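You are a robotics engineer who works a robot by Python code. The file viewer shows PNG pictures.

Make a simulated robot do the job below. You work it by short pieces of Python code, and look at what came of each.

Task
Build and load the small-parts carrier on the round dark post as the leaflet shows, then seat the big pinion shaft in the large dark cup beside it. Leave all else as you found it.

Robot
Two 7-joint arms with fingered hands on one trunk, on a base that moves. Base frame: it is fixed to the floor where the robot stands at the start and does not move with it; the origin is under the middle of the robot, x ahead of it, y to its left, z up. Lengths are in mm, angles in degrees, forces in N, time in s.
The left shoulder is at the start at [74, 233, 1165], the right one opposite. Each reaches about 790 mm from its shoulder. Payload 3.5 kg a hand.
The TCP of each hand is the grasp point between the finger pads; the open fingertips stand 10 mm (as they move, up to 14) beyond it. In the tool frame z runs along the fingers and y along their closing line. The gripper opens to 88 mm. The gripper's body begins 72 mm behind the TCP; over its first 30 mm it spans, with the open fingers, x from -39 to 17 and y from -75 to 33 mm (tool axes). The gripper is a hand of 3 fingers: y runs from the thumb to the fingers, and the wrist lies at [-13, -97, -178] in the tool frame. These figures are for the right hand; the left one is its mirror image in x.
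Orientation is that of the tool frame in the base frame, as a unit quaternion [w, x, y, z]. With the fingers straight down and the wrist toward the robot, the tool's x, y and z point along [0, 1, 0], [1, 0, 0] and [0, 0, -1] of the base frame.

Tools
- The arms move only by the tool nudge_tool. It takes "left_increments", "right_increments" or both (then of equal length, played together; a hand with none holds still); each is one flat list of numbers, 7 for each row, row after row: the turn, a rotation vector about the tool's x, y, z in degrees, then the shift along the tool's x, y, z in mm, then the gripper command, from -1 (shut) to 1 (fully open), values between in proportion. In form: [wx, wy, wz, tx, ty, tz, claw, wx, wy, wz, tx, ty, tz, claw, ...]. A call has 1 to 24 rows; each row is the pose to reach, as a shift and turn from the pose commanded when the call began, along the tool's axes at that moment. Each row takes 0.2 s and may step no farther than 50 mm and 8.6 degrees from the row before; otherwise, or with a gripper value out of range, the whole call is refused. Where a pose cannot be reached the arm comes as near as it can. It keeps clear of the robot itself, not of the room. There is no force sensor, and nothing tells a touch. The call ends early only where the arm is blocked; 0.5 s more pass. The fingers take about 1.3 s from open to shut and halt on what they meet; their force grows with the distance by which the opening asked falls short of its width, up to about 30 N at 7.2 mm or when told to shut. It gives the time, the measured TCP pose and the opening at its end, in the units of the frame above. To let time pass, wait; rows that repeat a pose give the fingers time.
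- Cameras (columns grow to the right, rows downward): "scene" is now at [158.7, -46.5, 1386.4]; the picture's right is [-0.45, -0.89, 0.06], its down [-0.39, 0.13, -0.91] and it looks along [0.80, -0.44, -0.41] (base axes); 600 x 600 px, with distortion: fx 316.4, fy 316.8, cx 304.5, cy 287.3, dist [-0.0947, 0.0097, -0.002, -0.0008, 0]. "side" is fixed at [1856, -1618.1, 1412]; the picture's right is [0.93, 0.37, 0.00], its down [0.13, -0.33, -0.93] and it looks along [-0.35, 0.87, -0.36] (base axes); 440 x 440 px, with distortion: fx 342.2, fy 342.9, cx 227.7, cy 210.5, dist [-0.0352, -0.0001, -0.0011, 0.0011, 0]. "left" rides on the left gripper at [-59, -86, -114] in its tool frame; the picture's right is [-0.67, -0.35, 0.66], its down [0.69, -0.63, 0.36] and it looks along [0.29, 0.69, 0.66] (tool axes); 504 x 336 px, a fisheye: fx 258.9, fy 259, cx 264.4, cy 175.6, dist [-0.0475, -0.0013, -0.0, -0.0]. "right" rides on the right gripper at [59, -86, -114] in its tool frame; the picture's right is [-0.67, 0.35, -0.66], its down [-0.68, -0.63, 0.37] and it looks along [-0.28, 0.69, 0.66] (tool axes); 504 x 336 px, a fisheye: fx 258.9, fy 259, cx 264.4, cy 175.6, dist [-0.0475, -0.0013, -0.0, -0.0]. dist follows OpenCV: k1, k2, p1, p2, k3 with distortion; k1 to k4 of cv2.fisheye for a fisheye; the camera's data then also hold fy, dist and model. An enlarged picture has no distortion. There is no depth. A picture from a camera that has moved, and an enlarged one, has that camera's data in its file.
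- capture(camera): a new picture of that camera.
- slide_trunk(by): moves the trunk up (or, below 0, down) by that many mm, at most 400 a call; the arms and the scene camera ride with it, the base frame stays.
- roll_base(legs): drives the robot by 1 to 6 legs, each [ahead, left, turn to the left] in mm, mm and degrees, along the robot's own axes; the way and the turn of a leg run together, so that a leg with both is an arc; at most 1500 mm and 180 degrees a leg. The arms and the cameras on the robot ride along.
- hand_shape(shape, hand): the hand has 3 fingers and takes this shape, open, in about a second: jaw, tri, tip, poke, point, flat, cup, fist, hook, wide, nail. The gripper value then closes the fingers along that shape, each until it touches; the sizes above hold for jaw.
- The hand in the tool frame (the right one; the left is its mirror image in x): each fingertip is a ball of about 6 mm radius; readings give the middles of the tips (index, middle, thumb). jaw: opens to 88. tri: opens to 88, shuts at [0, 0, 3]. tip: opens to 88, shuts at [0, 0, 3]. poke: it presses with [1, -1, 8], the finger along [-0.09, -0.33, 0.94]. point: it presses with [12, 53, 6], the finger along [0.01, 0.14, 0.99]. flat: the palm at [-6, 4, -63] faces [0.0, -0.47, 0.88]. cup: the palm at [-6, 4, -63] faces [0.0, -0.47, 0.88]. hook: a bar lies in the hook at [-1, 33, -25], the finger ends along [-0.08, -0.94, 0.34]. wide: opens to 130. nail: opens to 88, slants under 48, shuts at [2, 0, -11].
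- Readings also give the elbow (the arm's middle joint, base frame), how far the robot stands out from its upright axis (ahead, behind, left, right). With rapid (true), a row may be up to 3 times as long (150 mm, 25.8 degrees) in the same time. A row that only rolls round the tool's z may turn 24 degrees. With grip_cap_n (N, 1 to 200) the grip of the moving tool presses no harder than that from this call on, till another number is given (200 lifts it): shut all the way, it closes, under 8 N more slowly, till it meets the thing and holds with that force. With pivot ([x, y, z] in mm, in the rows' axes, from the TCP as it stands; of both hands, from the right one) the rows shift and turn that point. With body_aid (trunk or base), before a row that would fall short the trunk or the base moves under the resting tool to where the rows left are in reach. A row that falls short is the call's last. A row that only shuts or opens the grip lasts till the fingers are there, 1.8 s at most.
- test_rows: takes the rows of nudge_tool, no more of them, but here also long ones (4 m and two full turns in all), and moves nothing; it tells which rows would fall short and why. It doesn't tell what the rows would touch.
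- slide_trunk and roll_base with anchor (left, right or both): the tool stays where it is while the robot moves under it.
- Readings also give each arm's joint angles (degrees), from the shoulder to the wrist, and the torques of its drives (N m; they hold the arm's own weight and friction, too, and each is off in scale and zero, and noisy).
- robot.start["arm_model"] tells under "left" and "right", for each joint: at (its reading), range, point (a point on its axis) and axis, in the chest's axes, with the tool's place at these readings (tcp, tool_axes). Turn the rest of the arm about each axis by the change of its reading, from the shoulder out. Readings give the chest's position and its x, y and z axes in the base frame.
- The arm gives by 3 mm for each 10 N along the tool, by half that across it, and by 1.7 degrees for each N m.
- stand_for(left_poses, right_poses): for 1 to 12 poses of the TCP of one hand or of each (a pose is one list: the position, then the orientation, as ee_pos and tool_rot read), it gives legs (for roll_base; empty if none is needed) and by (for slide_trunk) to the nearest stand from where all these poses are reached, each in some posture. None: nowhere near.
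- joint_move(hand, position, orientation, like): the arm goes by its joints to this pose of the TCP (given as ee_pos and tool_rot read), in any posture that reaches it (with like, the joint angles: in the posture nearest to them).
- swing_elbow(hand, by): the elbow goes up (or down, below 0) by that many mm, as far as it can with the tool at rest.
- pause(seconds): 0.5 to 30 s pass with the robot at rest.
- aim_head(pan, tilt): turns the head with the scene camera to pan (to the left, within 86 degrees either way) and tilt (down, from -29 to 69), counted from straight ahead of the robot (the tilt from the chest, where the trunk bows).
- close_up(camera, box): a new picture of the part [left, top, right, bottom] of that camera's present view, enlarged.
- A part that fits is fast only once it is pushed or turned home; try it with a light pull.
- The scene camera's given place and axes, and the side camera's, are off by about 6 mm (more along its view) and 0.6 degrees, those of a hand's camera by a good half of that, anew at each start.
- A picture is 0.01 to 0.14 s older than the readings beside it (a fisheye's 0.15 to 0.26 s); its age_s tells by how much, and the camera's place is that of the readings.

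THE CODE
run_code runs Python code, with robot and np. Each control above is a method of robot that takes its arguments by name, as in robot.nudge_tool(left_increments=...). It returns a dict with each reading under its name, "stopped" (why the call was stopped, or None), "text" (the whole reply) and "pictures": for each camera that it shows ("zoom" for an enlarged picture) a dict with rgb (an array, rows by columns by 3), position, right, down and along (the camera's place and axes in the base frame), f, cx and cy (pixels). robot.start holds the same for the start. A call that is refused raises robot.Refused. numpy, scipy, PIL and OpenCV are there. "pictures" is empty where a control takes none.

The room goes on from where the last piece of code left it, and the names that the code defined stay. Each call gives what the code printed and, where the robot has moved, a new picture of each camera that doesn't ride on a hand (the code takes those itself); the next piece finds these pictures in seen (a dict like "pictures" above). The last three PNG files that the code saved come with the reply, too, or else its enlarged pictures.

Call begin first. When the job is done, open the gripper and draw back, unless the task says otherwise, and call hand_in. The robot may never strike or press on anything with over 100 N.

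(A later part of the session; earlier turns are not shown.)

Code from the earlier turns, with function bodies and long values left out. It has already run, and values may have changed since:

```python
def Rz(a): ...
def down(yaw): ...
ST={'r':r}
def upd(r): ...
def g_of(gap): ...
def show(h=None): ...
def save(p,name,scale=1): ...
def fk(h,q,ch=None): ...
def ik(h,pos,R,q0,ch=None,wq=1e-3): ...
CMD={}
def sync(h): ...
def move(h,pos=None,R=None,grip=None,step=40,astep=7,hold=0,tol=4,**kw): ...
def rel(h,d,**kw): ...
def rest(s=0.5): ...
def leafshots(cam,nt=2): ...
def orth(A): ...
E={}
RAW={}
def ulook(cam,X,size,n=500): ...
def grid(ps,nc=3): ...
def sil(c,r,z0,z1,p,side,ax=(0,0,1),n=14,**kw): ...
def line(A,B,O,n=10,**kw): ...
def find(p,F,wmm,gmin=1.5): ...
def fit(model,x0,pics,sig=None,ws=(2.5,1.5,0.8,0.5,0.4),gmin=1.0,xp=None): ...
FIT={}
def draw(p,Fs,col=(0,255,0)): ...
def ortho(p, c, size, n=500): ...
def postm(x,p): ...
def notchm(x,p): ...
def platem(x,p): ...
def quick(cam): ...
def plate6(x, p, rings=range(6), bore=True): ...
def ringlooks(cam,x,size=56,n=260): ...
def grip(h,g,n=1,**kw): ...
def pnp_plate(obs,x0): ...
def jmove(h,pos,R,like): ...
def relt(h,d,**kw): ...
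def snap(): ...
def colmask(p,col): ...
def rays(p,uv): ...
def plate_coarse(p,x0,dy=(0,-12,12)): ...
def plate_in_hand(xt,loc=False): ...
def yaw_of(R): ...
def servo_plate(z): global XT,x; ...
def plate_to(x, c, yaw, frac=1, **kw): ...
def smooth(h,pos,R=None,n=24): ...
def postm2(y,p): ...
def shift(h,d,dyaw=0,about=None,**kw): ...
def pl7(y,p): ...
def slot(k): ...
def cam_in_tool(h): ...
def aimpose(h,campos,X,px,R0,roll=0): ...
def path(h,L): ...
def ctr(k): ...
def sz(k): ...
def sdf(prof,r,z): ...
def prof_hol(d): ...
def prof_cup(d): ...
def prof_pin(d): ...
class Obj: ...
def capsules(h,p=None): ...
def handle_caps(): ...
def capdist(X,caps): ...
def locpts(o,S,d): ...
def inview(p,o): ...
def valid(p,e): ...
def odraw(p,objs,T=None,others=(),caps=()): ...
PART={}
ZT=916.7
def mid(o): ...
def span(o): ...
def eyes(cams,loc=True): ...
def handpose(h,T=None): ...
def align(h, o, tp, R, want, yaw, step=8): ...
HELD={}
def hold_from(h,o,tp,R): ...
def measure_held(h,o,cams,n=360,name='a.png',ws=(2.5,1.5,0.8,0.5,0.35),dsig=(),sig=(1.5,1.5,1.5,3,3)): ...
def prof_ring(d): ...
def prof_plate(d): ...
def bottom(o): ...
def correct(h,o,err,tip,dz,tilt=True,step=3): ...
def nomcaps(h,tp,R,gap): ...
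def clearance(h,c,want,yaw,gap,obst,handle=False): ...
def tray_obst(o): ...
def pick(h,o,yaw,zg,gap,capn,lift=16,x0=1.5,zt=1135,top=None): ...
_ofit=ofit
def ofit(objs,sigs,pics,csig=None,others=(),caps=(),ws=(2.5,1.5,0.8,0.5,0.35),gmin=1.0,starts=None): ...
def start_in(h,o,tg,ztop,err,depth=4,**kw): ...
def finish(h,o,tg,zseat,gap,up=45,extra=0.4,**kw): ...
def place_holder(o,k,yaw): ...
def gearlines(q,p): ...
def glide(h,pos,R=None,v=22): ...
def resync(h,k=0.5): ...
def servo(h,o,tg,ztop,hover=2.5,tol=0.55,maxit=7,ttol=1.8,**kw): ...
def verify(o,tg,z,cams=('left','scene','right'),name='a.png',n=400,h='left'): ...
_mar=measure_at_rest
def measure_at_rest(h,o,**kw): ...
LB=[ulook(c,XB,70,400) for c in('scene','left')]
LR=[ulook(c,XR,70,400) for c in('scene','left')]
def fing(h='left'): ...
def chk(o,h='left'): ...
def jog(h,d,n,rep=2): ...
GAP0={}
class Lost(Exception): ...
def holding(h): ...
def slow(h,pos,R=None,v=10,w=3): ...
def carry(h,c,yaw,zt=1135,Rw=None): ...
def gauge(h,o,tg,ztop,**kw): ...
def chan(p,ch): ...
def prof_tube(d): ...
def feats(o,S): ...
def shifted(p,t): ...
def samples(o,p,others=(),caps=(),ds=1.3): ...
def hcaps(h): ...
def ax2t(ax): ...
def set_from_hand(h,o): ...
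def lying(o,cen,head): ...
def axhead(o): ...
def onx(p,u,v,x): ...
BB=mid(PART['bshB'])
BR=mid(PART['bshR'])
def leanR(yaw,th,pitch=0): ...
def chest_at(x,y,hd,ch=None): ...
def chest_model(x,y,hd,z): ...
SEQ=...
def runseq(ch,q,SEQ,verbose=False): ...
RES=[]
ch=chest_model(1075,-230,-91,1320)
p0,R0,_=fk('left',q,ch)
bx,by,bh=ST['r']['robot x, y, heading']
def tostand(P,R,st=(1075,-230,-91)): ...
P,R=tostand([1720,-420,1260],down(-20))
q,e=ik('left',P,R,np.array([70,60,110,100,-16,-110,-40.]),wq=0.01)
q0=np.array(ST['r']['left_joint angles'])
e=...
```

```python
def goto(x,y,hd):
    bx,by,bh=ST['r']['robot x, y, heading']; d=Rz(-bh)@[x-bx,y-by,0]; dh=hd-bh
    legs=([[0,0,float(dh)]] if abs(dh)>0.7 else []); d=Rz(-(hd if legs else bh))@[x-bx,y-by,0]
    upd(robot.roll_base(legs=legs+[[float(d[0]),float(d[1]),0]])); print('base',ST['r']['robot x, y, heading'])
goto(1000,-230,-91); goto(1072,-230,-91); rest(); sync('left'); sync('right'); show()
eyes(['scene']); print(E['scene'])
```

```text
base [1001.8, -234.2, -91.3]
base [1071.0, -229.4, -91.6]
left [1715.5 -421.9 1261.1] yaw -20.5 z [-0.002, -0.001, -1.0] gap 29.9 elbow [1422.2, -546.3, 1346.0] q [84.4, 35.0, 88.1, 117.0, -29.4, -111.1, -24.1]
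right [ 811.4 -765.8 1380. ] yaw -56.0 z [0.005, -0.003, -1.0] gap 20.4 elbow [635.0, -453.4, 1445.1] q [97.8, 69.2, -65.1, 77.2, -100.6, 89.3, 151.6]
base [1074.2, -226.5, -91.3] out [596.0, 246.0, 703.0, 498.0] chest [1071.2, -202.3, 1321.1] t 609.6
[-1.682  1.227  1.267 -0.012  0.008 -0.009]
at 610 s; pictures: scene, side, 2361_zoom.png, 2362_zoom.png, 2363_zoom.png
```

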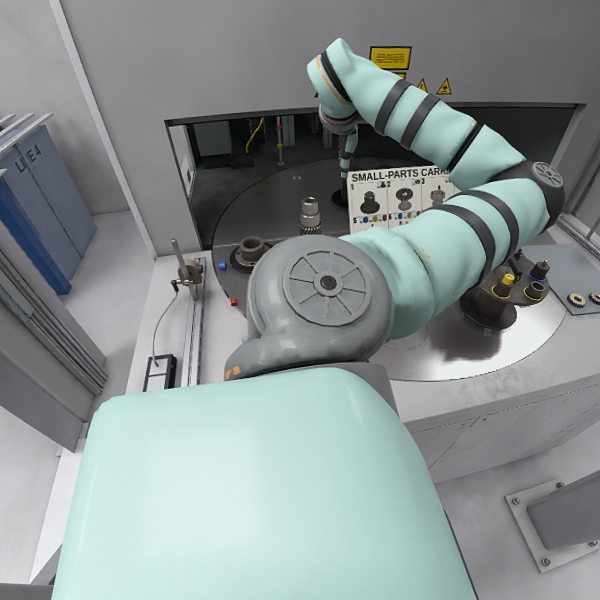

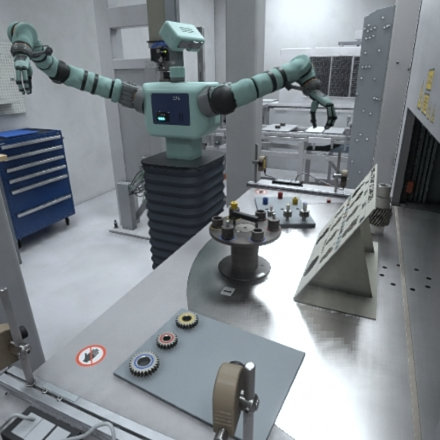

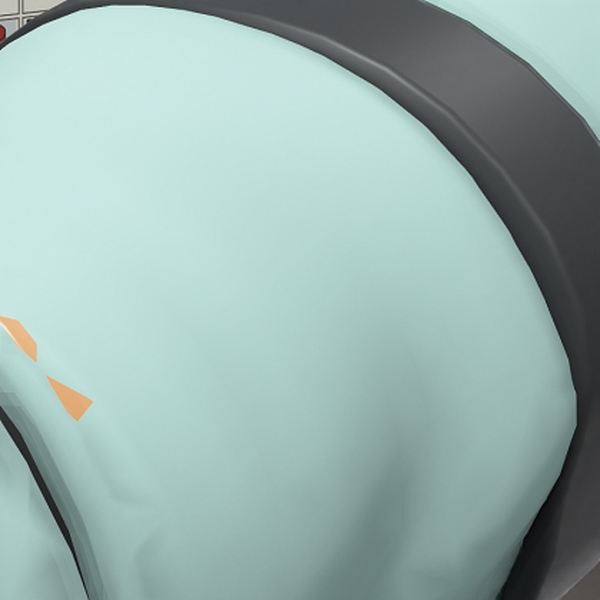

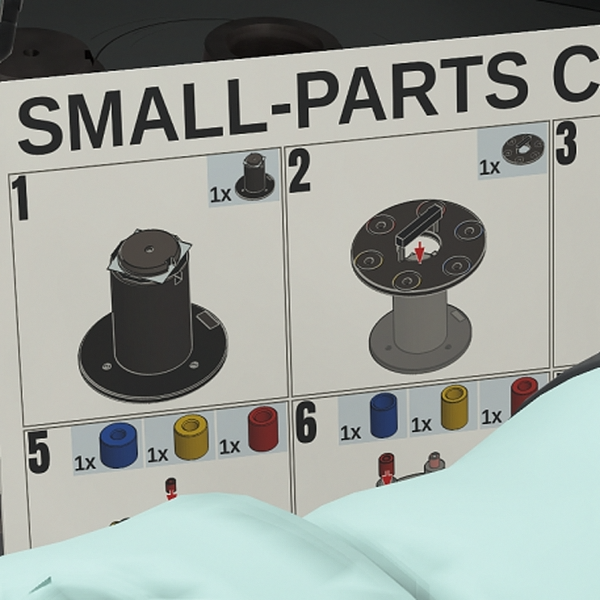

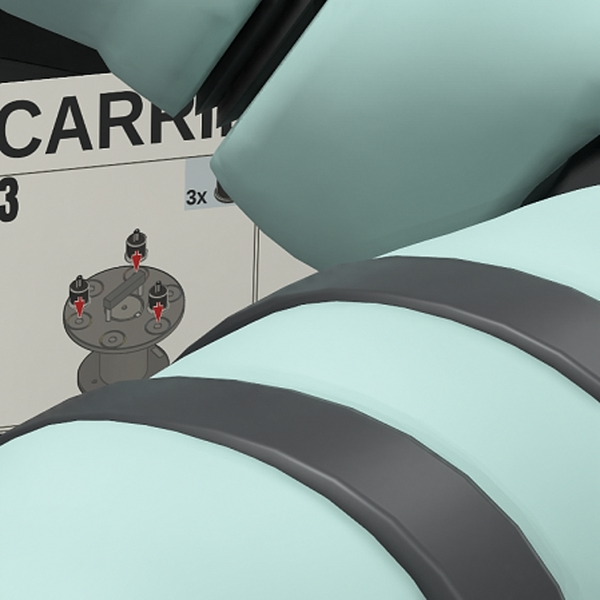

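```python
def locate2(cam):
    pics=leafshots(cam); RAW[cam]=pics[0]; E[cam]=np.zeros(6)
def meas_lying(o,cams=('left','scene'),name='a.png',n=400):
    eyes(cams); ps=[ulook(c,mid(o),56,n) for c in cams]; cp=hcaps('left')
    hd=axhead(o)[0]; cen=mid(o); cen[2]=900+o.d[0]; lying(o,cen,hd)
    T=ofit([o],[[3,3,0.3,8,8]],ps,{'left':1.0,'scene':1.5},caps=cp,ws=(4,2.5,1.2,0.7,0.4))
    tp,R=handpose('left',T); m=mid(o)
    print(o.name,np.round(m,1),np.round(axhead(o),1),'centre in tool',np.round(R.T@(m-tp),1),'axis in tool',np.round(R.T@o.R()[:,2],2),FIT['st'],np.round(T['left'],1))
    save(grid([odraw(p,[o],T,(),cp) for p in ps],len(ps)),name); return tp,R
o=PART['bshB']; Rb=leanR(-11.2,25)
path('left',[([1790,-260,1100],down(-11)),(BB+[-10,-10,90],Rb),(BB,Rb)])
move('left',[1790,-260,1100],down(-11),grip=g_of(36),step=25); move('left',BB+[-10,-10,90],Rb,step=20,astep=4); move('left',BB-Rb@[2,0,3]+[0,0,35],step=10); rest(); show('left')
tp,R=meas_lying(o); save(RAW['left'],'b.png')
```

```text
[1790 -260 1100] {'clear': 617, 'endclear': 726, 'err': np.float64(0.0), 'q': array([  58.,   52.,  122.,  107.,  -11., -100.,  -40.]), 'elbow': array([1526., -459., 1256.])}
[1888. -131. 1002.] {'clear': 743, 'endclear': 841, 'err': np.float64(0.0), 'q': array([ 22.,  48., 130.,  75., -12., -68., -43.]), 'elbow': array([1543., -334., 1146.])}
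[1898. -121.  912.] {'clear': 845, 'endclear': 860, 'err': np.float64(0.0), 'q': array([ 12.,  44., 132.,  57., -13., -51., -41.]), 'elbow': array([1534., -287., 1121.])}
move err left [-3.298 -1.062  2.042] [ 0.23   0.054 -0.294]
left [1900.4 -123.2  946.8] yaw -10.9 z [0.082, 0.412, -0.907] gap 34.9 elbow [1532.2, -292.6, 1119.0] q [12.0, 43.2, 126.9, 63.5, -8.0, -59.6, -35.8]
base [1074.5, -226.4, -91.3] out [595.0, 246.0, 879.0, 494.0] chest [1075.0, -201.1, 1320.5] t 617.2
bshB [1896.9 -120.6  911.8] [-101.3   -0.7] centre in tool [-14.4  -3.7  31.2] axis in tool [-0.91 -0.   -0.41] {'bshB/left': [129, 159], 'bshB/scene': [79, 118]} [-0.   0.1 -1.4]
at 617 s; pictures: scene, side, a.png, b.png
```

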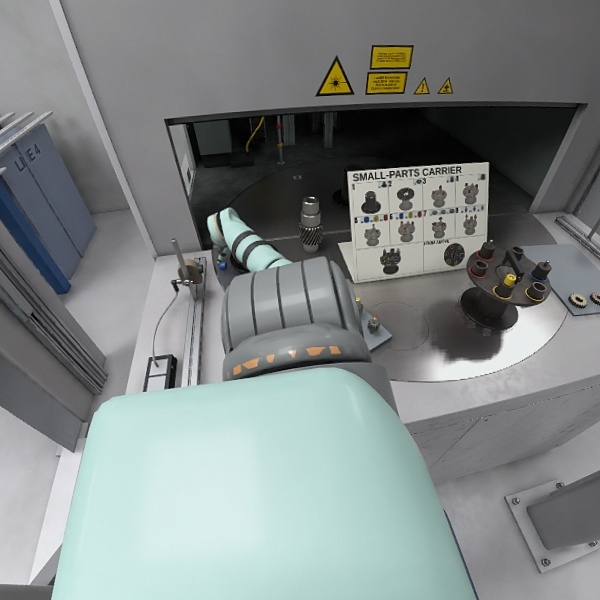

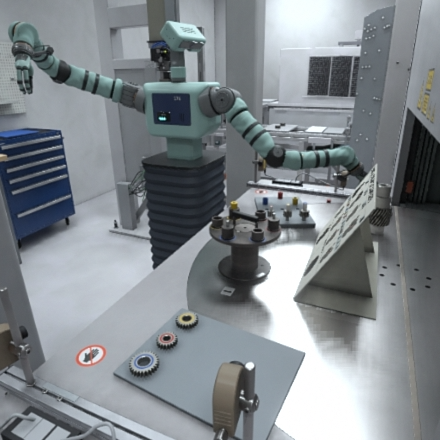

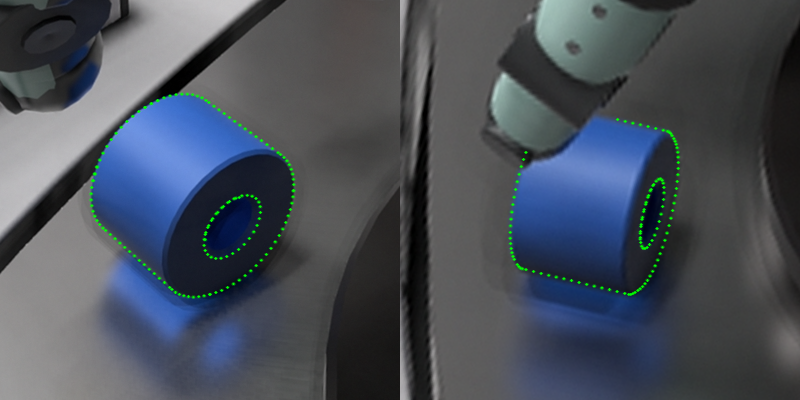

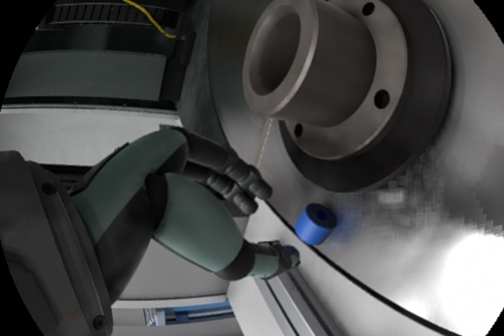

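```python
def align_lying(o,tp,R,Rw,want,dz=0,step=5):
    p0,R0=CMD['left']; move('left',p0+(mid(o)-Rw@np.array(want,float)+[0,0,dz])-tp,orth(Rw@R.T@R0),step=step,tol=7); rest()
align_lying(o,tp,R,Rb,[1.5,0,3],dz=22); tp,R=meas_lying(o)
align_lying(o,tp,R,Rb,[1.5,0,3],dz=0.7,step=4); tp,R=meas_lying(o); fing(); save(RAW['left'],'b.png')
```

```text
bshB [1898.6 -121.5  911.8] [-100.8   -1.2] centre in tool [-8.6 -0.2 23.4] axis in tool [-0.92  0.   -0.4 ] {'bshB/left': [151, 162], 'bshB/scene': [60, 93]} [ 0.   0.5 -1.7]
bshB [1897.4 -121.5  911.7] [-101.2   -0.7] centre in tool [0.9 1.3 4. ] axis in tool [-0.91  0.01 -0.41] {'bshB/left': [153, 160], 'bshB/scene': [21, 24]} [ 0.1  0.7 -0.6]
   gap 34.9 [[-5.0, 24.4, 3.7], [9.3, 24.7, 3.2], [-0.4, -24.1, 3.3]]
at 621 s; pictures: scene, side, a.png, b.png
```

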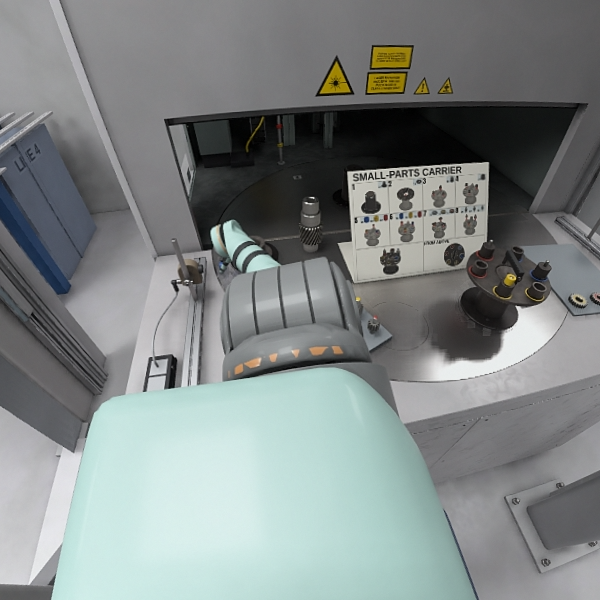

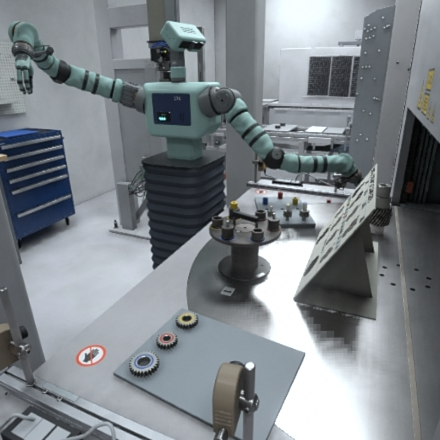

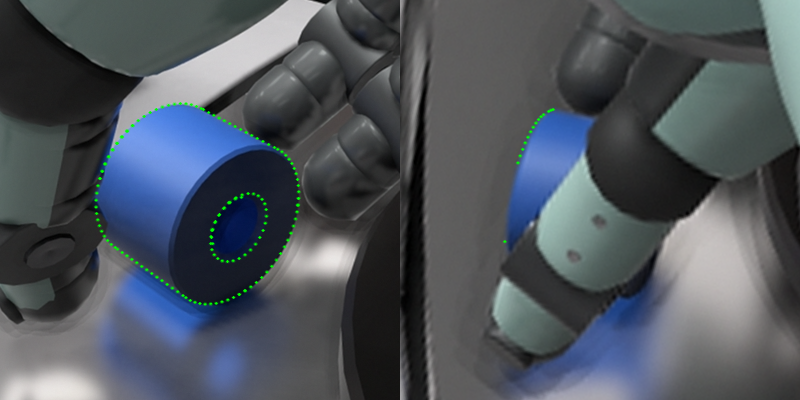

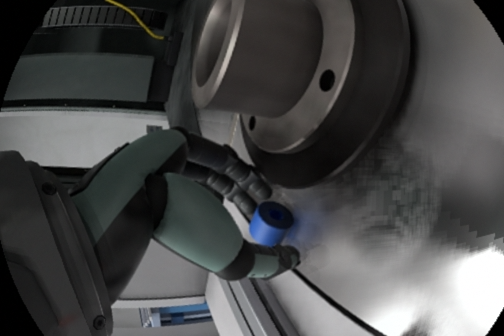

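```python
def in_hand(o,h='left',cams=None,name='a.png',sig=(1.5,1.5,1.5,8,8),n=400):
    cams=cams or [h]; eyes(cams,len(cams)>1); set_from_hand(h,o); ps=[ulook(c,mid(o),span(o)+6,n) for c in cams]; cp=hcaps(h)
    T=ofit([o],[list(sig)],ps,{'left':0.4,'right':0.4,'scene':1.0} if len(cams)>1 else {},caps=cp,ws=(3,2,1.2,0.7,0.4))
    tp,R=handpose(h,T); hold_from(h,o,tp,R); r=ST['r']
    print(o.name,'mid',np.round(mid(o),1),'axis',np.round(o.R()[:,2],2),'mid in tool',np.round(R.T@(mid(o)-tp),1),'axis in tool',np.round(HELD[h][1],2),'fit %.2f'%FIT['frac'],'gap',r[h+'_finger_gap'],r[h+'_fingertips'])
    if name: save(grid([odraw(p,[o],T,(),cp) for p in ps],len(ps)),name)
    return tp,R
relt('left',[-0.5,1.0,0.8],tol=7); hold_from('left',o,tp+R@[-0.5,1,0.8],R)
r=grip('left',-1,2,grip_cap_n=7); fing(); rest(); in_hand(o)
rel('left',[0,0,8],step=2,tol=7); rest(2); in_hand(o,name='b.png'); GAP0['left']=ST['r']['left_finger_gap']
```

```text
gap 19.2 [[-4.9, 17.2, 4.2], [10.3, 15.4, 3.7], [-0.5, -15.0, 2.5]]
bshB mid [1898.  -121.8  912.5] axis [-0.15 -0.99  0.03] mid in tool [2.2 0.9 4.1] axis in tool [-0.89  0.05 -0.45] fit 0.88 gap 19.4 [[-5.4, 15.9, 3.0], [10.3, 15.4, 3.7], [0.0, -15.1, 2.0]]
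bshB mid [1898.9 -121.2  919.4] axis [-0.14 -0.99  0.06] mid in tool [1.8 0.2 3.5] axis in tool [-0.88  0.06 -0.48] fit 0.98 gap 19.4 [[-5.4, 15.9, 3.0], [10.3, 15.4, 3.7], [0.0, -15.1, 2.0]]
at 626 s; pictures: scene, side, a.png, b.png
```

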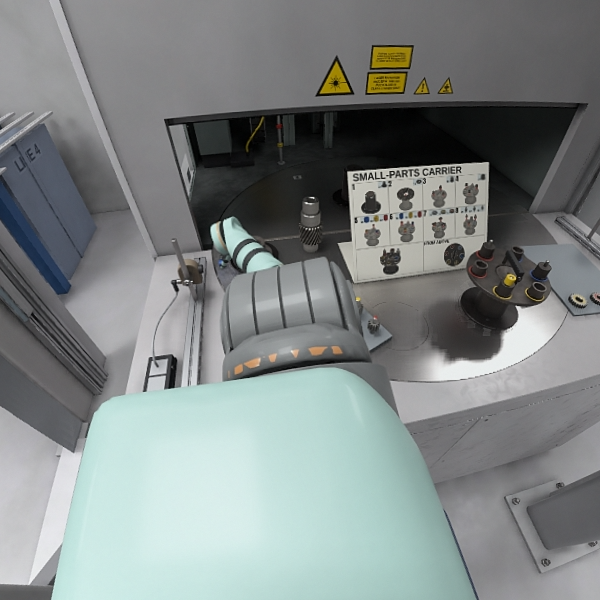

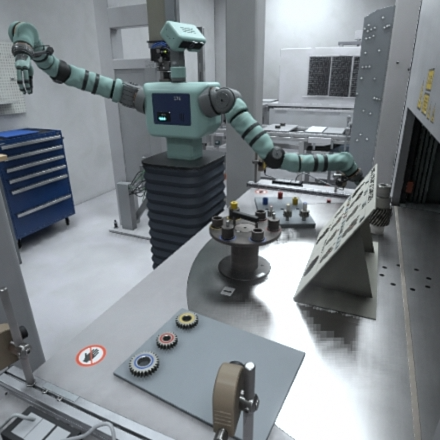

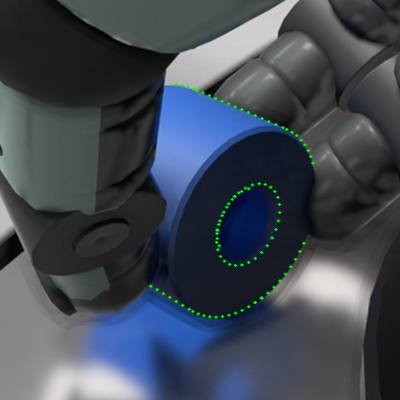

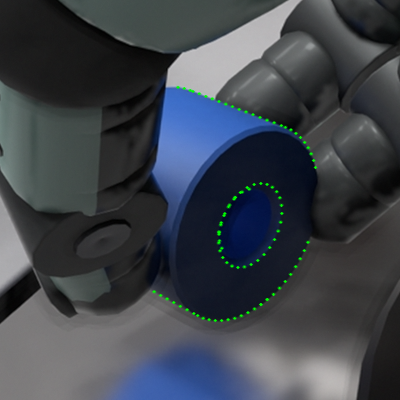

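```python
def midtool(o,h='left'): return HELD[h][0]+HELD[h][1]*o.d[1]/2
def wp(o,c,R): return np.array(c,float)-R@midtool(o),R
resync('left',1.0)
WP=[wp(o,[1832,-170,926],leanR(-11,20)),wp(o,[1812,-260,926],leanR(-6,0)),wp(o,[1800,-340,926],leanR(-3,-30)),wp(o,[1800,-345,922],leanR(-3,-55))]
path('left',WP)
slow('left',*WP[0],v=8); rest(); in_hand(o,name=None)
slow('left',*WP[1],v=8); rest(); in_hand(o); show('left')
```

```text
[1831. -173.  929.] {'clear': 803, 'endclear': 803, 'err': np.float64(0.0), 'q': array([ 24.,  32., 127.,  85.,  -2., -68., -39.]), 'elbow': array([1484., -355., 1093.])}
[1812. -262.  930.] {'clear': 754, 'endclear': 754, 'err': np.float64(0.0), 'q': array([ 36.,  35., 133.,  90.,   1., -77., -32.]), 'elbow': array([1486., -409., 1128.])}
[1800. -340.  930.] {'clear': 749, 'endclear': 751, 'err': np.float64(0.0), 'q': array([ 43.,  43., 147.,  87.,  16., -91., -27.]), 'elbow': array([1510., -423., 1165.])}
[1800. -343.  925.] {'clear': 759, 'endclear': 807, 'err': np.float64(0.0), 'q': array([  26.,   37.,  147.,   73.,   50., -105.,   -4.]), 'elbow': array([1498., -357., 1106.])}
bshB mid [1831.1 -171.1  927.4] axis [-0.13 -0.98  0.12] mid in tool [ 1.1 -0.5  3.2] axis in tool [-0.89  0.06 -0.46] fit 0.98 gap 19.1 [[-5.4, 15.9, 3.0], [8.4, 14.7, 2.7], [-1.0, -15.2, 3.0]]
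bshB mid [1812.2 -260.8  926.2] axis [-0.05 -0.88  0.46] mid in tool [ 1.3 -0.   3.7] axis in tool [-0.88  0.05 -0.47] fit 0.98 gap 18.4 [[-5.4, 15.9, 3.0], [8.9, 16.3, 2.2], [-1.0, -15.2, 3.0]]
left [1811.4 -263.8  928.2] yaw -6.1 z [0.009, 0.002, -1.0] gap 18.4 elbow [1480.3, -404.1, 1119.7] q [34.6, 33.2, 131.1, 89.7, 3.4, -77.9, -29.5]
base [1074.5, -226.4, -91.3] out [596.0, 246.0, 787.0, 495.0] chest [1074.8, -201.2, 1321.9] t 634.1
at 634 s; pictures: scene, side, a.png
```

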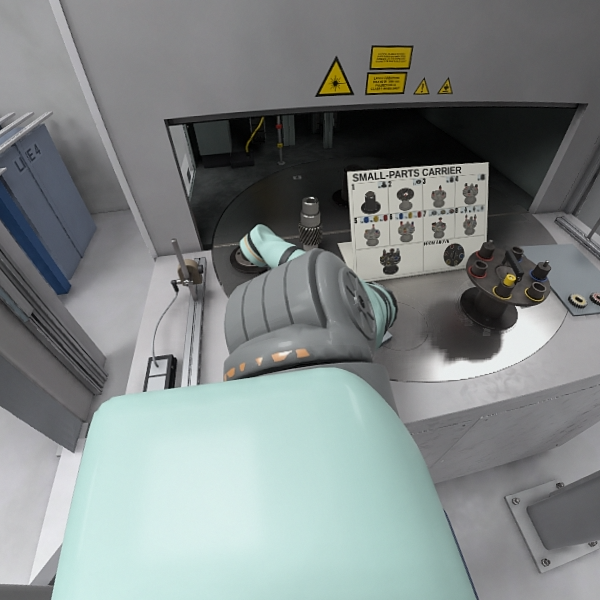

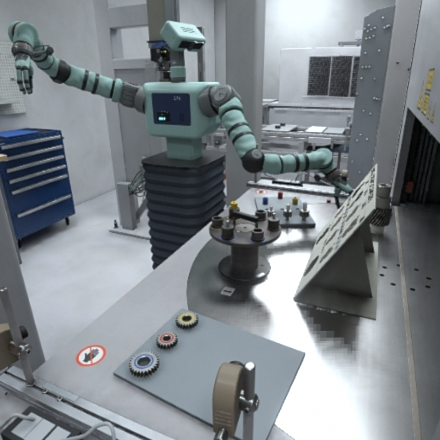

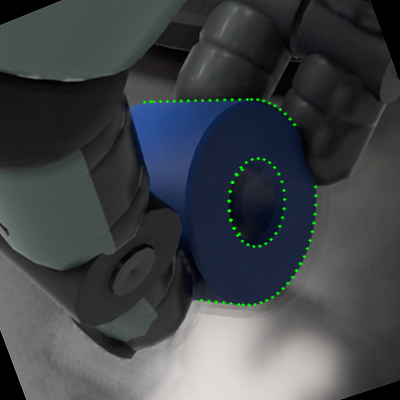

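```python
slow('left',*wp(o,[1800,-340,926],leanR(-3,-30)),v=8); slow('left',*wp(o,[1800,-345,922],leanR(-3,-55)),v=8); rest()
eyes(['left']); print(E['left']); tp,R=in_hand(o); show('left'); save(RAW['left'],'b.png')
print('tips z',[round(float((tp+R@np.array(t))[2]),1) for t in ST['r']['left_fingertips']])
```

```text
[ 1.172  1.112 -0.621  0.018  0.055  0.022]
bshB mid [1798.3 -346.6  922.5] axis [ 0.02 -0.1   0.99] mid in tool [ 1.3 -0.1  3.2] axis in tool [-0.87  0.03 -0.49] fit 0.99 gap 19.6 [[-5.4, 15.9, 3.0], [8.9, 16.3, 2.2], [-0.1, -15.3, 2.0]]
left [1798.6 -345.1  924.9] yaw -2.7 z [-0.035, -0.817, -0.575] gap 19.6 elbow [1452.1, -305.6, 1060.2] q [13.9, 23.5, 124.7, 73.8, 66.6, -92.7, 7.2]
base [1074.5, -226.4, -91.3] out [596.0, 246.0, 777.0, 495.0] chest [1074.3, -201.5, 1320.4] t 640.8
tips z [928.1, 916.9, 924.2]
at 641 s; pictures: scene, side, a.png, b.png
```

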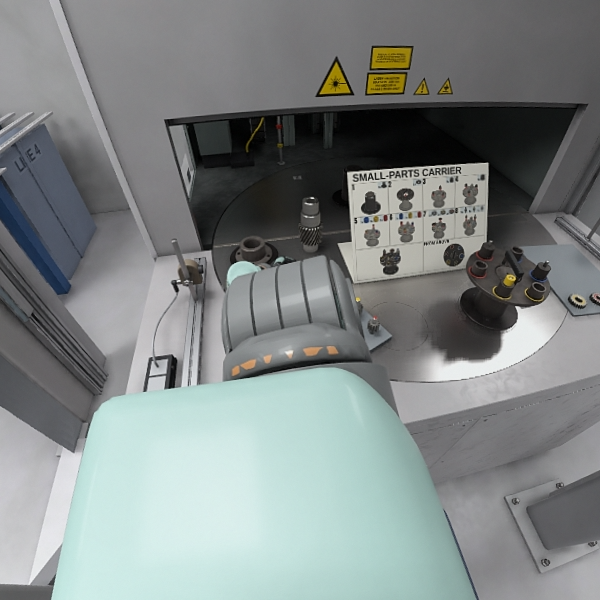

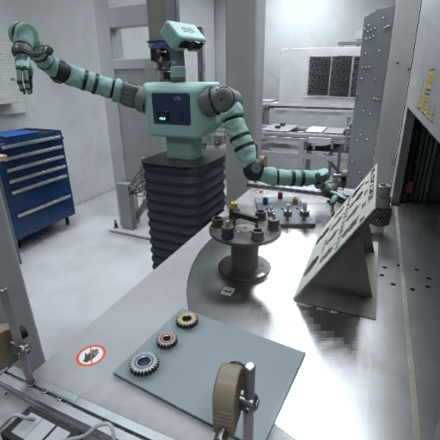

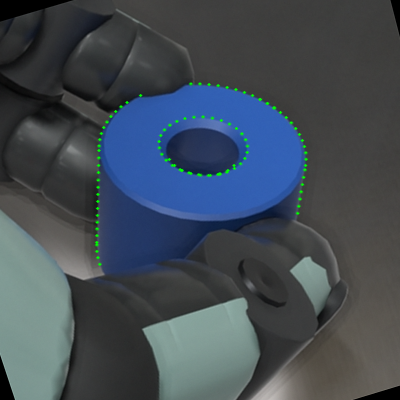

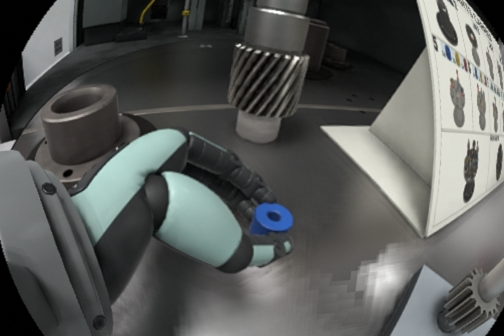

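```python
rel('left',[0,0,-9.3],step=2); rest(); grip('left',g_of(38),2); rest()
rel('left',[0,0,45],step=6); move('left',[1798,-346,962],down(-10),step=10,astep=5); rest(); show('left')
o.c=np.array([1798.5,-345.5,900.]); o.t=np.zeros(2); o.z0=900.
def measure_at_rest(h,o,cams=None,**kw):
    if not hasattr(o,'z0'): o.z0=o.c[2]
    o.c[2]=o.z0; return _mar(h,o,cams=cams or CAMS_REST,**kw)
CAMS_REST=['left']
tp,R,L=measure_at_rest('left',o,ws=(4,2.5,1.2,0.7,0.4)); save(RAW['left'],'b.png')
```

```text
left [1799.1 -347.1  961.1] yaw -10.1 z [0.005, 0.004, -1.0] gap 37.9 elbow [1432.2, -333.2, 1058.0] q [15.9, 18.3, 94.3, 95.9, 18.9, -91.3, 12.8]
base [1074.5, -226.4, -91.3] out [596.0, 246.0, 784.0, 495.0] chest [1074.1, -201.8, 1320.2] t 650.9
bshB at [1800.5 -345.1  900.2] in tool [ 1.5  1.2 61.2] {'bshB/left': [165, 175]} tilt [0.24 0.25]
at 651 s; pictures: scene, side, a.png, b.png
```

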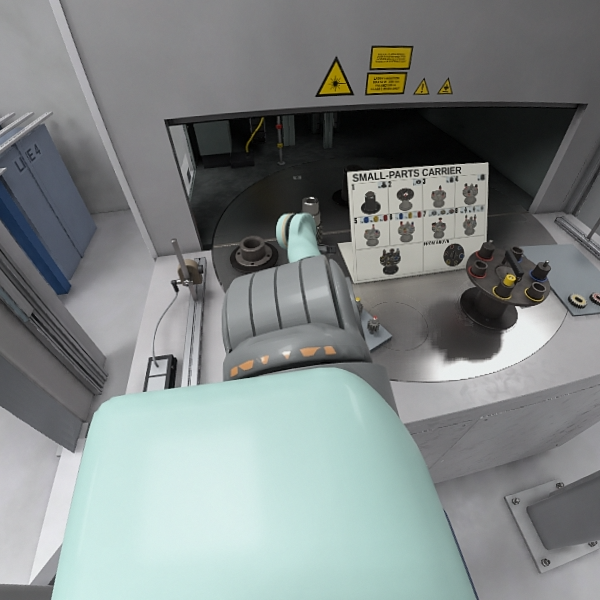

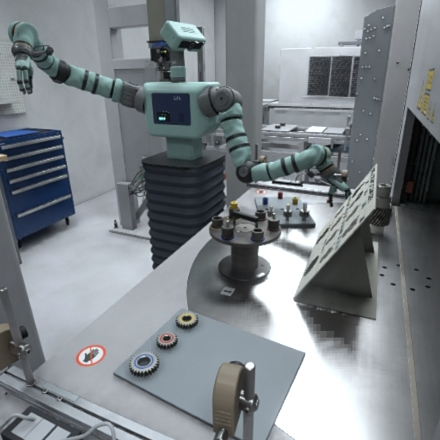

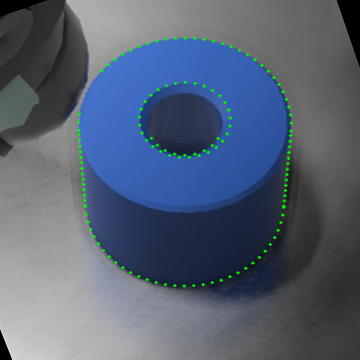

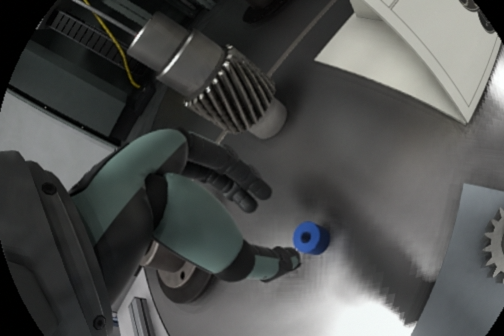

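```python
def grasp_here(o,yaw,zg,capn,x0=2,lift=6,h='left'):
    want=[x0,0,zg]; tp,R,L=measure_at_rest(h,o)
    align(h,o,tp,R,[x0,0,zg+22],yaw); rest(); tp,R,L=measure_at_rest(h,o)
    for it in range(3):
        align(h,o,tp,R,want,yaw,step=5); rest(); tp,R,L=measure_at_rest(h,o)
        if np.hypot(L[0]-x0,L[1])<0.8 and abs(L[2]-zg)<1.0: break
    if np.hypot(L[0]-x0,L[1])>1.6: return False
    hold_from(h,o,tp,R); grip(h,-1,2,grip_cap_n=capn); rel(h,[0,0,lift],step=2); rest(1.5); in_hand(o,sig=(1.5,1.5,1.5,3,3)); GAP0[h]=ST['r'][h+'_finger_gap']; return True
resync('left',1.0)
SP1=np.array([1623,-354,ZT]); SP2=np.array([1565,-378,ZT])
path('left',[([1800,-345,912],-10),([1760,-345,955],-10),(SP1+[0,0,40],-10),(SP1+[0,0,11],-10),(SP2+[0,0,11],-10)])
print(grasp_here(o,-10,11.3,8))
```

```text
[1800 -345  912] {'clear': 810, 'endclear': 822, 'err': np.float64(0.0), 'q': array([ 13.,  16.,  93.,  89.,  17., -81.,  11.]), 'elbow': array([1423., -314., 1046.])}
[1760 -345  955] {'clear': 792, 'endclear': 792, 'err': np.float64(0.0), 'q': array([ 17.,  11.,  95., 105.,  19., -93.,  13.]), 'elbow': array([1395., -337., 1043.])}
[1623. -354.  957.] {'clear': 760, 'endclear': 760, 'err': np.float64(0.0), 'q': array([ 21., -14.,  95., 131.,  18., -95.,  14.]), 'elbow': array([1260., -343., 1038.])}
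[1623. -354.  928.] {'clear': 762, 'endclear': 771, 'err': np.float64(0.0), 'q': array([ 19., -16.,  94., 127.,  16., -87.,  13.]), 'elbow': array([1251., -331., 1036.])}
[1565. -378.  928.] {'clear': 676, 'endclear': 676, 'err': np.float64(0.1), 'q': array([ 46., -23., 119., 133.,   9., -75., -10.]), 'elbow': array([1194., -422., 1100.])}
bshB at [1800.4 -345.1  900.2] in tool [ 1.4  1.1 61. ] {'bshB/left': [166, 175]} tilt [0.24 0.25]
bshB at [1799.7 -345.6  900.3] in tool [ 2.4  0.6 33.3] {'bshB/left': [148, 154]} tilt [ 0.17 -0.16]
bshB at [1799.1 -346.   900.1] in tool [ 1.9  0.  12. ] {'bshB/left': [194, 199]} tilt [ 0.06 -0.23]
bshB mid [1798.8 -344.   915.6] axis [ 0.   -0.01  1.  ] mid in tool [ 2.5 -1.3  3.4] axis in tool [-0.01  0.01 -1.  ] fit 0.99 gap 15.4 [[-4.9, 12.4, 3.6], [9.9, 13.7, 3.3], [0.3, -16.8, 2.8]]
True
at 659 s; pictures: scene, side, a.png
```

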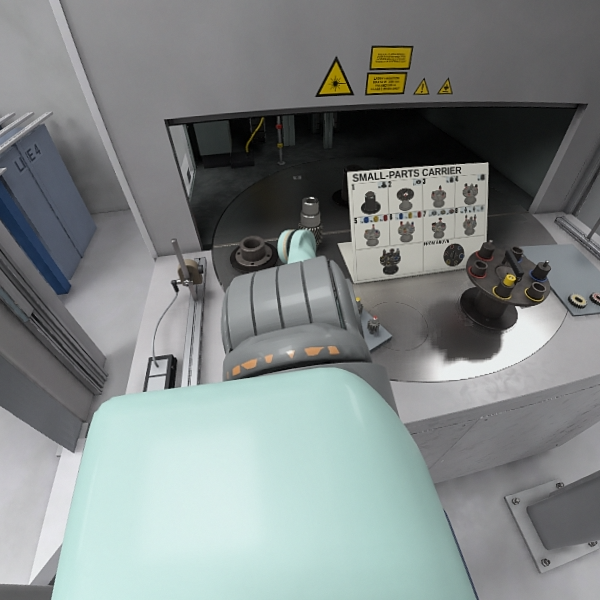

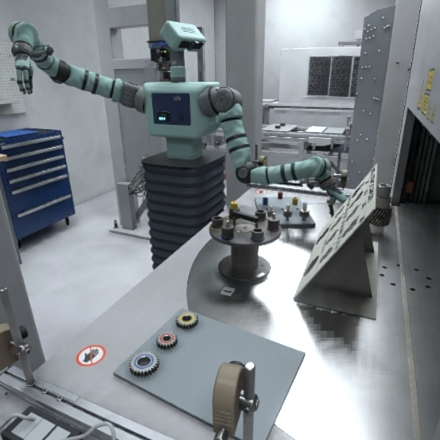

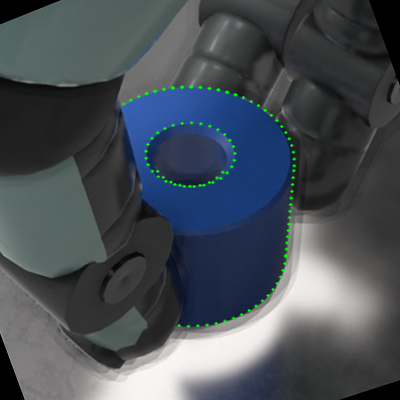

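```python
upd(robot.swing_elbow(hand='left',by=100)); rest(); show('left'); holding('left'); in_hand(o,sig=(1.5,1.5,1.5,3,3))
path('left',[([1760,-345,955],-10),(SP1+[0,0,40],-10),(SP1+[0,0,11],-10),(SP2+[0,0,11],-10)])
```

```text
left [1800.2 -347.8  918.1] yaw -9.7 z [-0.004, 0.002, -1.0] gap 17.3 elbow [1460.8, -453.4, 1148.3] q [46.1, 31.5, 131.4, 88.5, -6.6, -68.0, -35.3]
base [1074.5, -226.4, -91.3] out [596.0, 246.0, 778.0, 495.0] chest [1073.8, -202.4, 1320.1] t 660.8
bshB mid [1799.6 -344.9  914.8] axis [0.01 0.01 1.  ] mid in tool [ 2.9 -1.1  2.8] axis in tool [ 0.01  0.01 -1.  ] fit 0.99 gap 17.3 [[-5.1, 12.9, 3.5], [10.2, 13.7, 2.4], [-0.2, -15.1, 2.5]]
[1760 -345  955] {'clear': 665, 'endclear': 665, 'err': np.float64(0.0), 'q': array([ 53.,  28., 131., 103.,  -4., -76., -38.]), 'elbow': array([1437., -485., 1168.])}
[1623. -354.  957.] {'clear': 594, 'endclear': 594, 'err': np.float64(0.0), 'q': array([ 64.,   9., 139., 130.,   9., -80., -44.]), 'elbow': array([1326., -523., 1177.])}
[1623. -354.  928.] {'clear': 596, 'endclear': 602, 'err': np.float64(0.0), 'q': array([ 61.,   7., 141., 126.,  11., -76., -44.]), 'elbow': array([1320., -514., 1161.])}
[1565. -378.  928.] {'clear': 585, 'endclear': 585, 'err': np.float64(0.0), 'q': array([ 68.,  -4., 145., 132.,  13., -69., -44.]), 'elbow': array([1252., -518., 1179.])}
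at 661 s; pictures: scene, side, a.png
```

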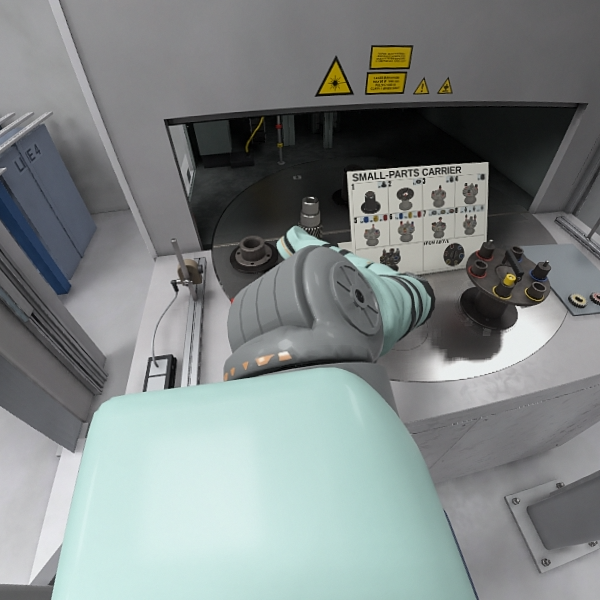

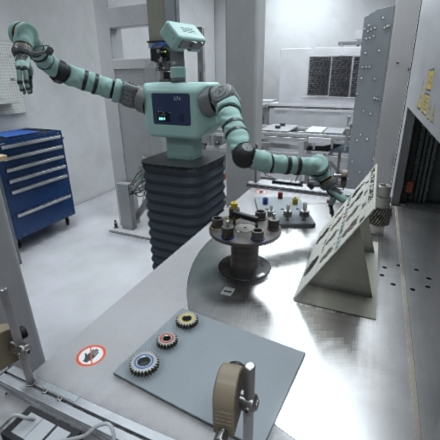

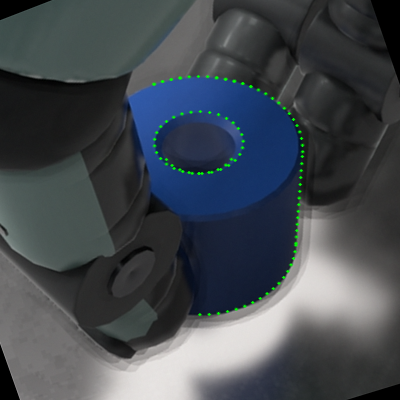

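```python
def setdown(o,spot,yaw,gap,h='left'):
    resync(h,1.0); R=down(yaw); p0=CMD[h][0]; g=np.array(spot,float)-R@HELD[h][0]
    slow(h,[p0[0],p0[1],g[2]+14],v=6); slow(h,g+[0,0,14],R,v=9); rest(); eyes([h]); e=E[h].copy()
    in_hand(o,sig=(1.5,1.5,1.5,3,3),name=None); dz=o.c[2]+e[2]-spot[2]; print('height',dz,e)
    rel(h,[0,0,-dz+0.3],step=2.5); rest(); grip(h,g_of(gap),2); rel(h,[0,0,35],step=6); rest()
    o.c=np.r_[o.c[:2],spot[2]]; o.z0=spot[2]; o.t=np.zeros(2); measure_at_rest(h,o,ws=(4,2.5,1.2,0.7,0.4))
GAP0['left']=16.5
setdown(o,SP2,-10,36); show('left')
```

```text
bshB mid [1564.6 -377.7  940.3] axis [0.01 0.   1.  ] mid in tool [ 2.5 -1.5  2.3] axis in tool [ 0.    0.01 -1.  ] fit 0.99 gap 17.5 [[-5.1, 12.9, 3.5], [9.0, 12.7, 3.4], [-0.2, -15.1, 2.5]]
height 15.12601436540865 [0. 0. 0. 0. 0. 0.]
bshB at [1566.2 -376.5  917. ] in tool [ 4.2  0.8 44. ] {'bshB/left': [140, 150]} tilt [-0.07  0.01]
left [1564.3 -380.5  962.2] yaw -10.2 z [0.0, 0.0, -1.0] gap 36.2 elbow [1259.0, -532.3, 1205.0] q [72.5, -0.8, 144.3, 137.4, 10.7, -74.0, -45.4]
base [1074.5, -226.4, -91.3] out [596.0, 246.0, 551.0, 497.0] chest [1073.5, -203.5, 1321.7] t 677.9
at 678 s; pictures: scene, side, a.png
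```

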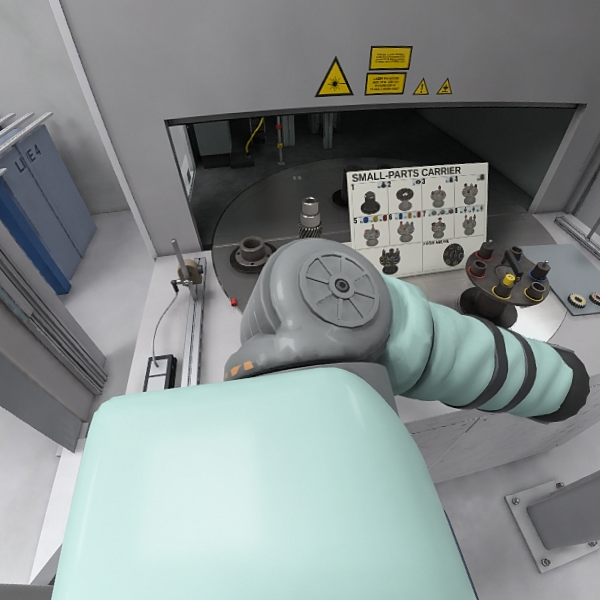

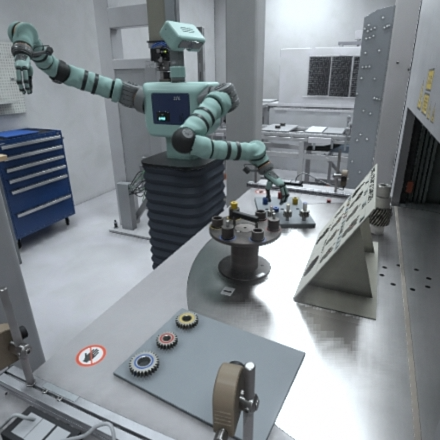

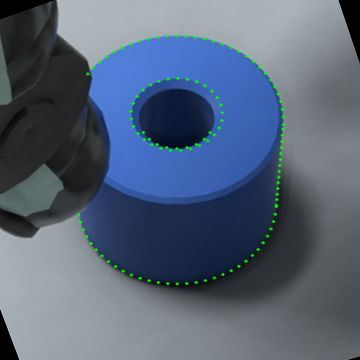

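```python
o=PART['bshR']; Rr_=leanR(90.5,12)
L_=[([1600,-370,1010],-10),([1760,-300,1020],0),([1750,-230,990],leanR(90,12)),(BR+[0,-12,38],Rr_),(BR,Rr_)]
path('left',L_)
move('left',[1600,-370,1015],step=15); move('left',[1760,-300,1020],down(0),grip=g_of(27),step=20); move('left',[1750,-230,990],leanR(90,12),step=15,astep=5); rest(); resync('left',0.0)
eyes(['left'],False); resync('left',1.0)
move('left',BR-Rr_@[2,0,3]+[0,-14,30],Rr_,step=10); rest(); show('left')
tp,R=meas_lying(o); save(RAW['left'],'b.png')
```

```text
[1600 -370 1010] {'clear': 567, 'endclear': 567, 'err': np.float64(0.0), 'q': array([ 74.,   9., 136., 139.,   3., -83., -45.]), 'elbow': array([1311., -547., 1226.])}
[1760 -300 1020] {'clear': 578, 'endclear': 667, 'err': np.float64(0.0), 'q': array([ 59.,  36., 128., 112., -12., -80., -35.]), 'elbow': array([1465., -495., 1212.])}
[1750 -230  990] {'clear': 657, 'endclear': 730, 'err': np.float64(0.0), 'q': array([ 53.,  49., 132.,  77., -85., -86.,  89.]), 'elbow': array([1522., -451., 1223.])}
[1746. -159.  945.] {'clear': 737, 'endclear': 777, 'err': np.float64(0.0), 'q': array([ 41.,  50., 140.,  74., -81., -80.,  83.]), 'elbow': array([1537., -407., 1188.])}
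[1746. -147.  907.] {'clear': 780, 'endclear': 796, 'err': np.float64(0.0), 'q': array([ 35.,  49., 145.,  68., -80., -78.,  86.]), 'elbow': array([1537., -386., 1168.])}
left [1751.2 -160.1  940.1] yaw 90.3 z [-0.211, 0.001, -0.978] gap 27.0 elbow [1526.3, -396.1, 1168.6] q [36.6, 46.4, 135.6, 72.4, -71.3, -87.0, 85.3]
base [1074.5, -226.4, -91.3] out [596.0, 246.0, 783.0, 495.0] chest [1073.9, -201.9, 1322.8] t 689.3
bshR [1745.3 -147.2  907.7] [-178.3    0.7] centre in tool [-3.2 11.8 33.2] axis in tool [ 0.98 -0.02  0.2 ] {'bshR/left': [95, 104]} [ 0.  -0.   0.7]
at 689 s; pictures: scene, side, a.png, b.png
```

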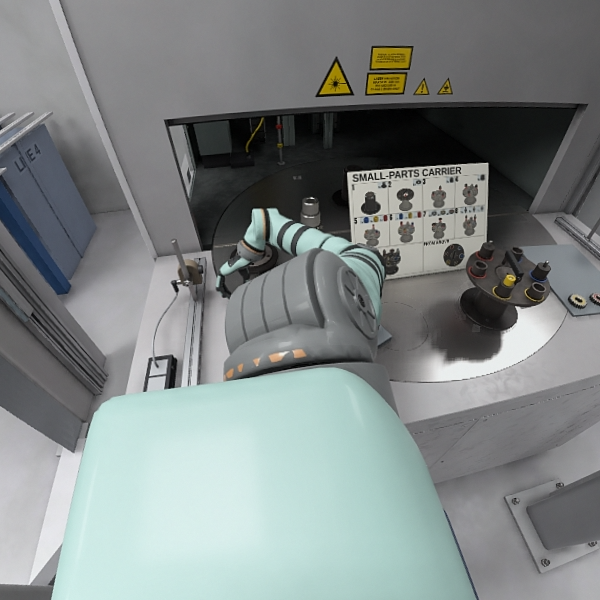

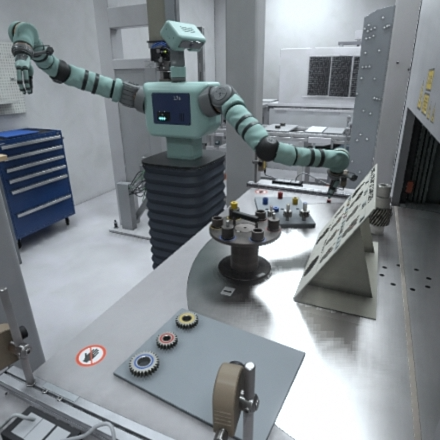

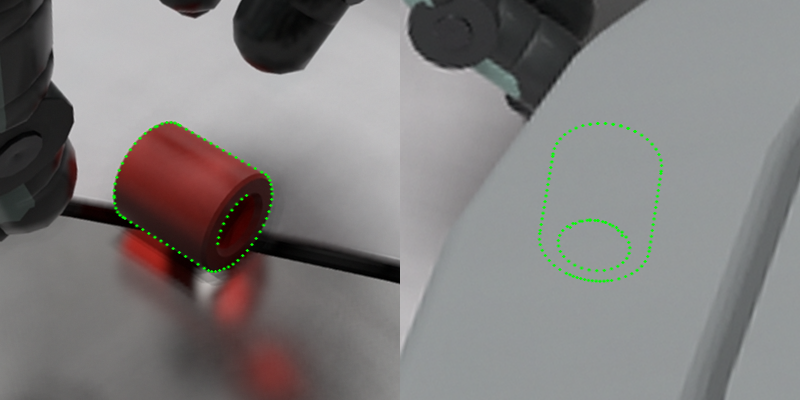

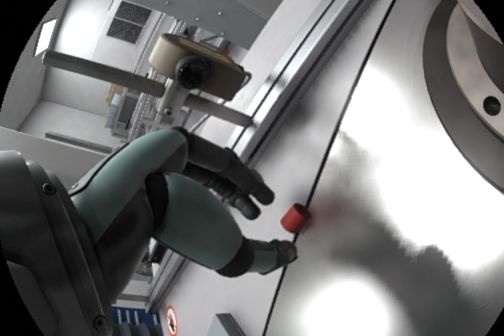

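```python
t_=o.copy(); lying(t_,BR,180); _ofit([t_],[[2,2,2,5,5,.3,.5,0]],LR,dict(left=0.5),ws=(2,1.2,0.7,0.4)); print(t_.d,mid(t_))
t_=PART['bshB'].copy(); lying(t_,BB,259); _ofit([t_],[[2,2,2,5,5,.3,.5,0]],LB,dict(left=0.5),ws=(2,1.2,0.7,0.4)); print(t_.d,mid(t_))
def meas_lying(o,cams=('left',),name='a.png',n=400):
    eyes(cams); ps=[ulook(c,mid(o),50,n) for c in cams]; cp=hcaps('left')
    hd=axhead(o)[0]; cen=mid(o); cen[2]=899.8+o.d[0]; lying(o,cen,hd)
    T=ofit([o],[[3,3,0.05,3,3]],ps,{'left':0.15},caps=cp,ws=(3,2,1.2,0.7,0.4))
    tp,R=handpose('left',T); m=mid(o)
    print(o.name,np.round(m,1),np.round(axhead(o),1),'centre in tool',np.round(R.T@(m-tp),1),'axis in tool',np.round(R.T@o.R()[:,2],2),FIT['st'],np.round(T['left'],1),'tips z',[round(float((tp+R@np.array(t))[2]),1) for t in ST['r']['left_fingertips']])
    save(grid([odraw(p,[o],T,(),cp) for p in ps],len(ps)),name); return tp,R
o.d[0]=7.75; Rr_=leanR(91,12)
align_lying(o,tp,R,Rr_,[2,0,3],dz=18); tp,R=meas_lying(o)
align_lying(o,tp,R,Rr_,[2,0,3],dz=1.5,step=4); tp,R=meas_lying(o); fing(); save(RAW['left'],'b.png')
```

```text
[ 7.621 17.153  4.1  ] [1746.488 -146.93   906.806]
[11.591 17.356  4.1  ] [1897.867 -121.133  911.876]
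bshR [1745.8 -148.8  907.7] [-178.4    1. ] centre in tool [-1.9  0.3 19.6] axis in tool [ 0.98 -0.01  0.19] {'bshR/left': [81, 93]} [-0.   0.   0.1] tips z [923.2, 925.1, 923.5]
bshR [1744.8 -147.4  907.7] [-178.4    1.1] centre in tool [3.5 1.  5.6] axis in tool [ 0.98 -0.01  0.19] {'bshR/left': [86, 97]} [-0.  0. -0.] tips z [908.3, 910.2, 908.7]
   gap 27.0 [[-4.6, 20.4, 3.2], [9.0, 19.4, 4.2], [-0.1, -20.8, 3.8]]
at 693 s; pictures: scene, side, a.png, b.png
```

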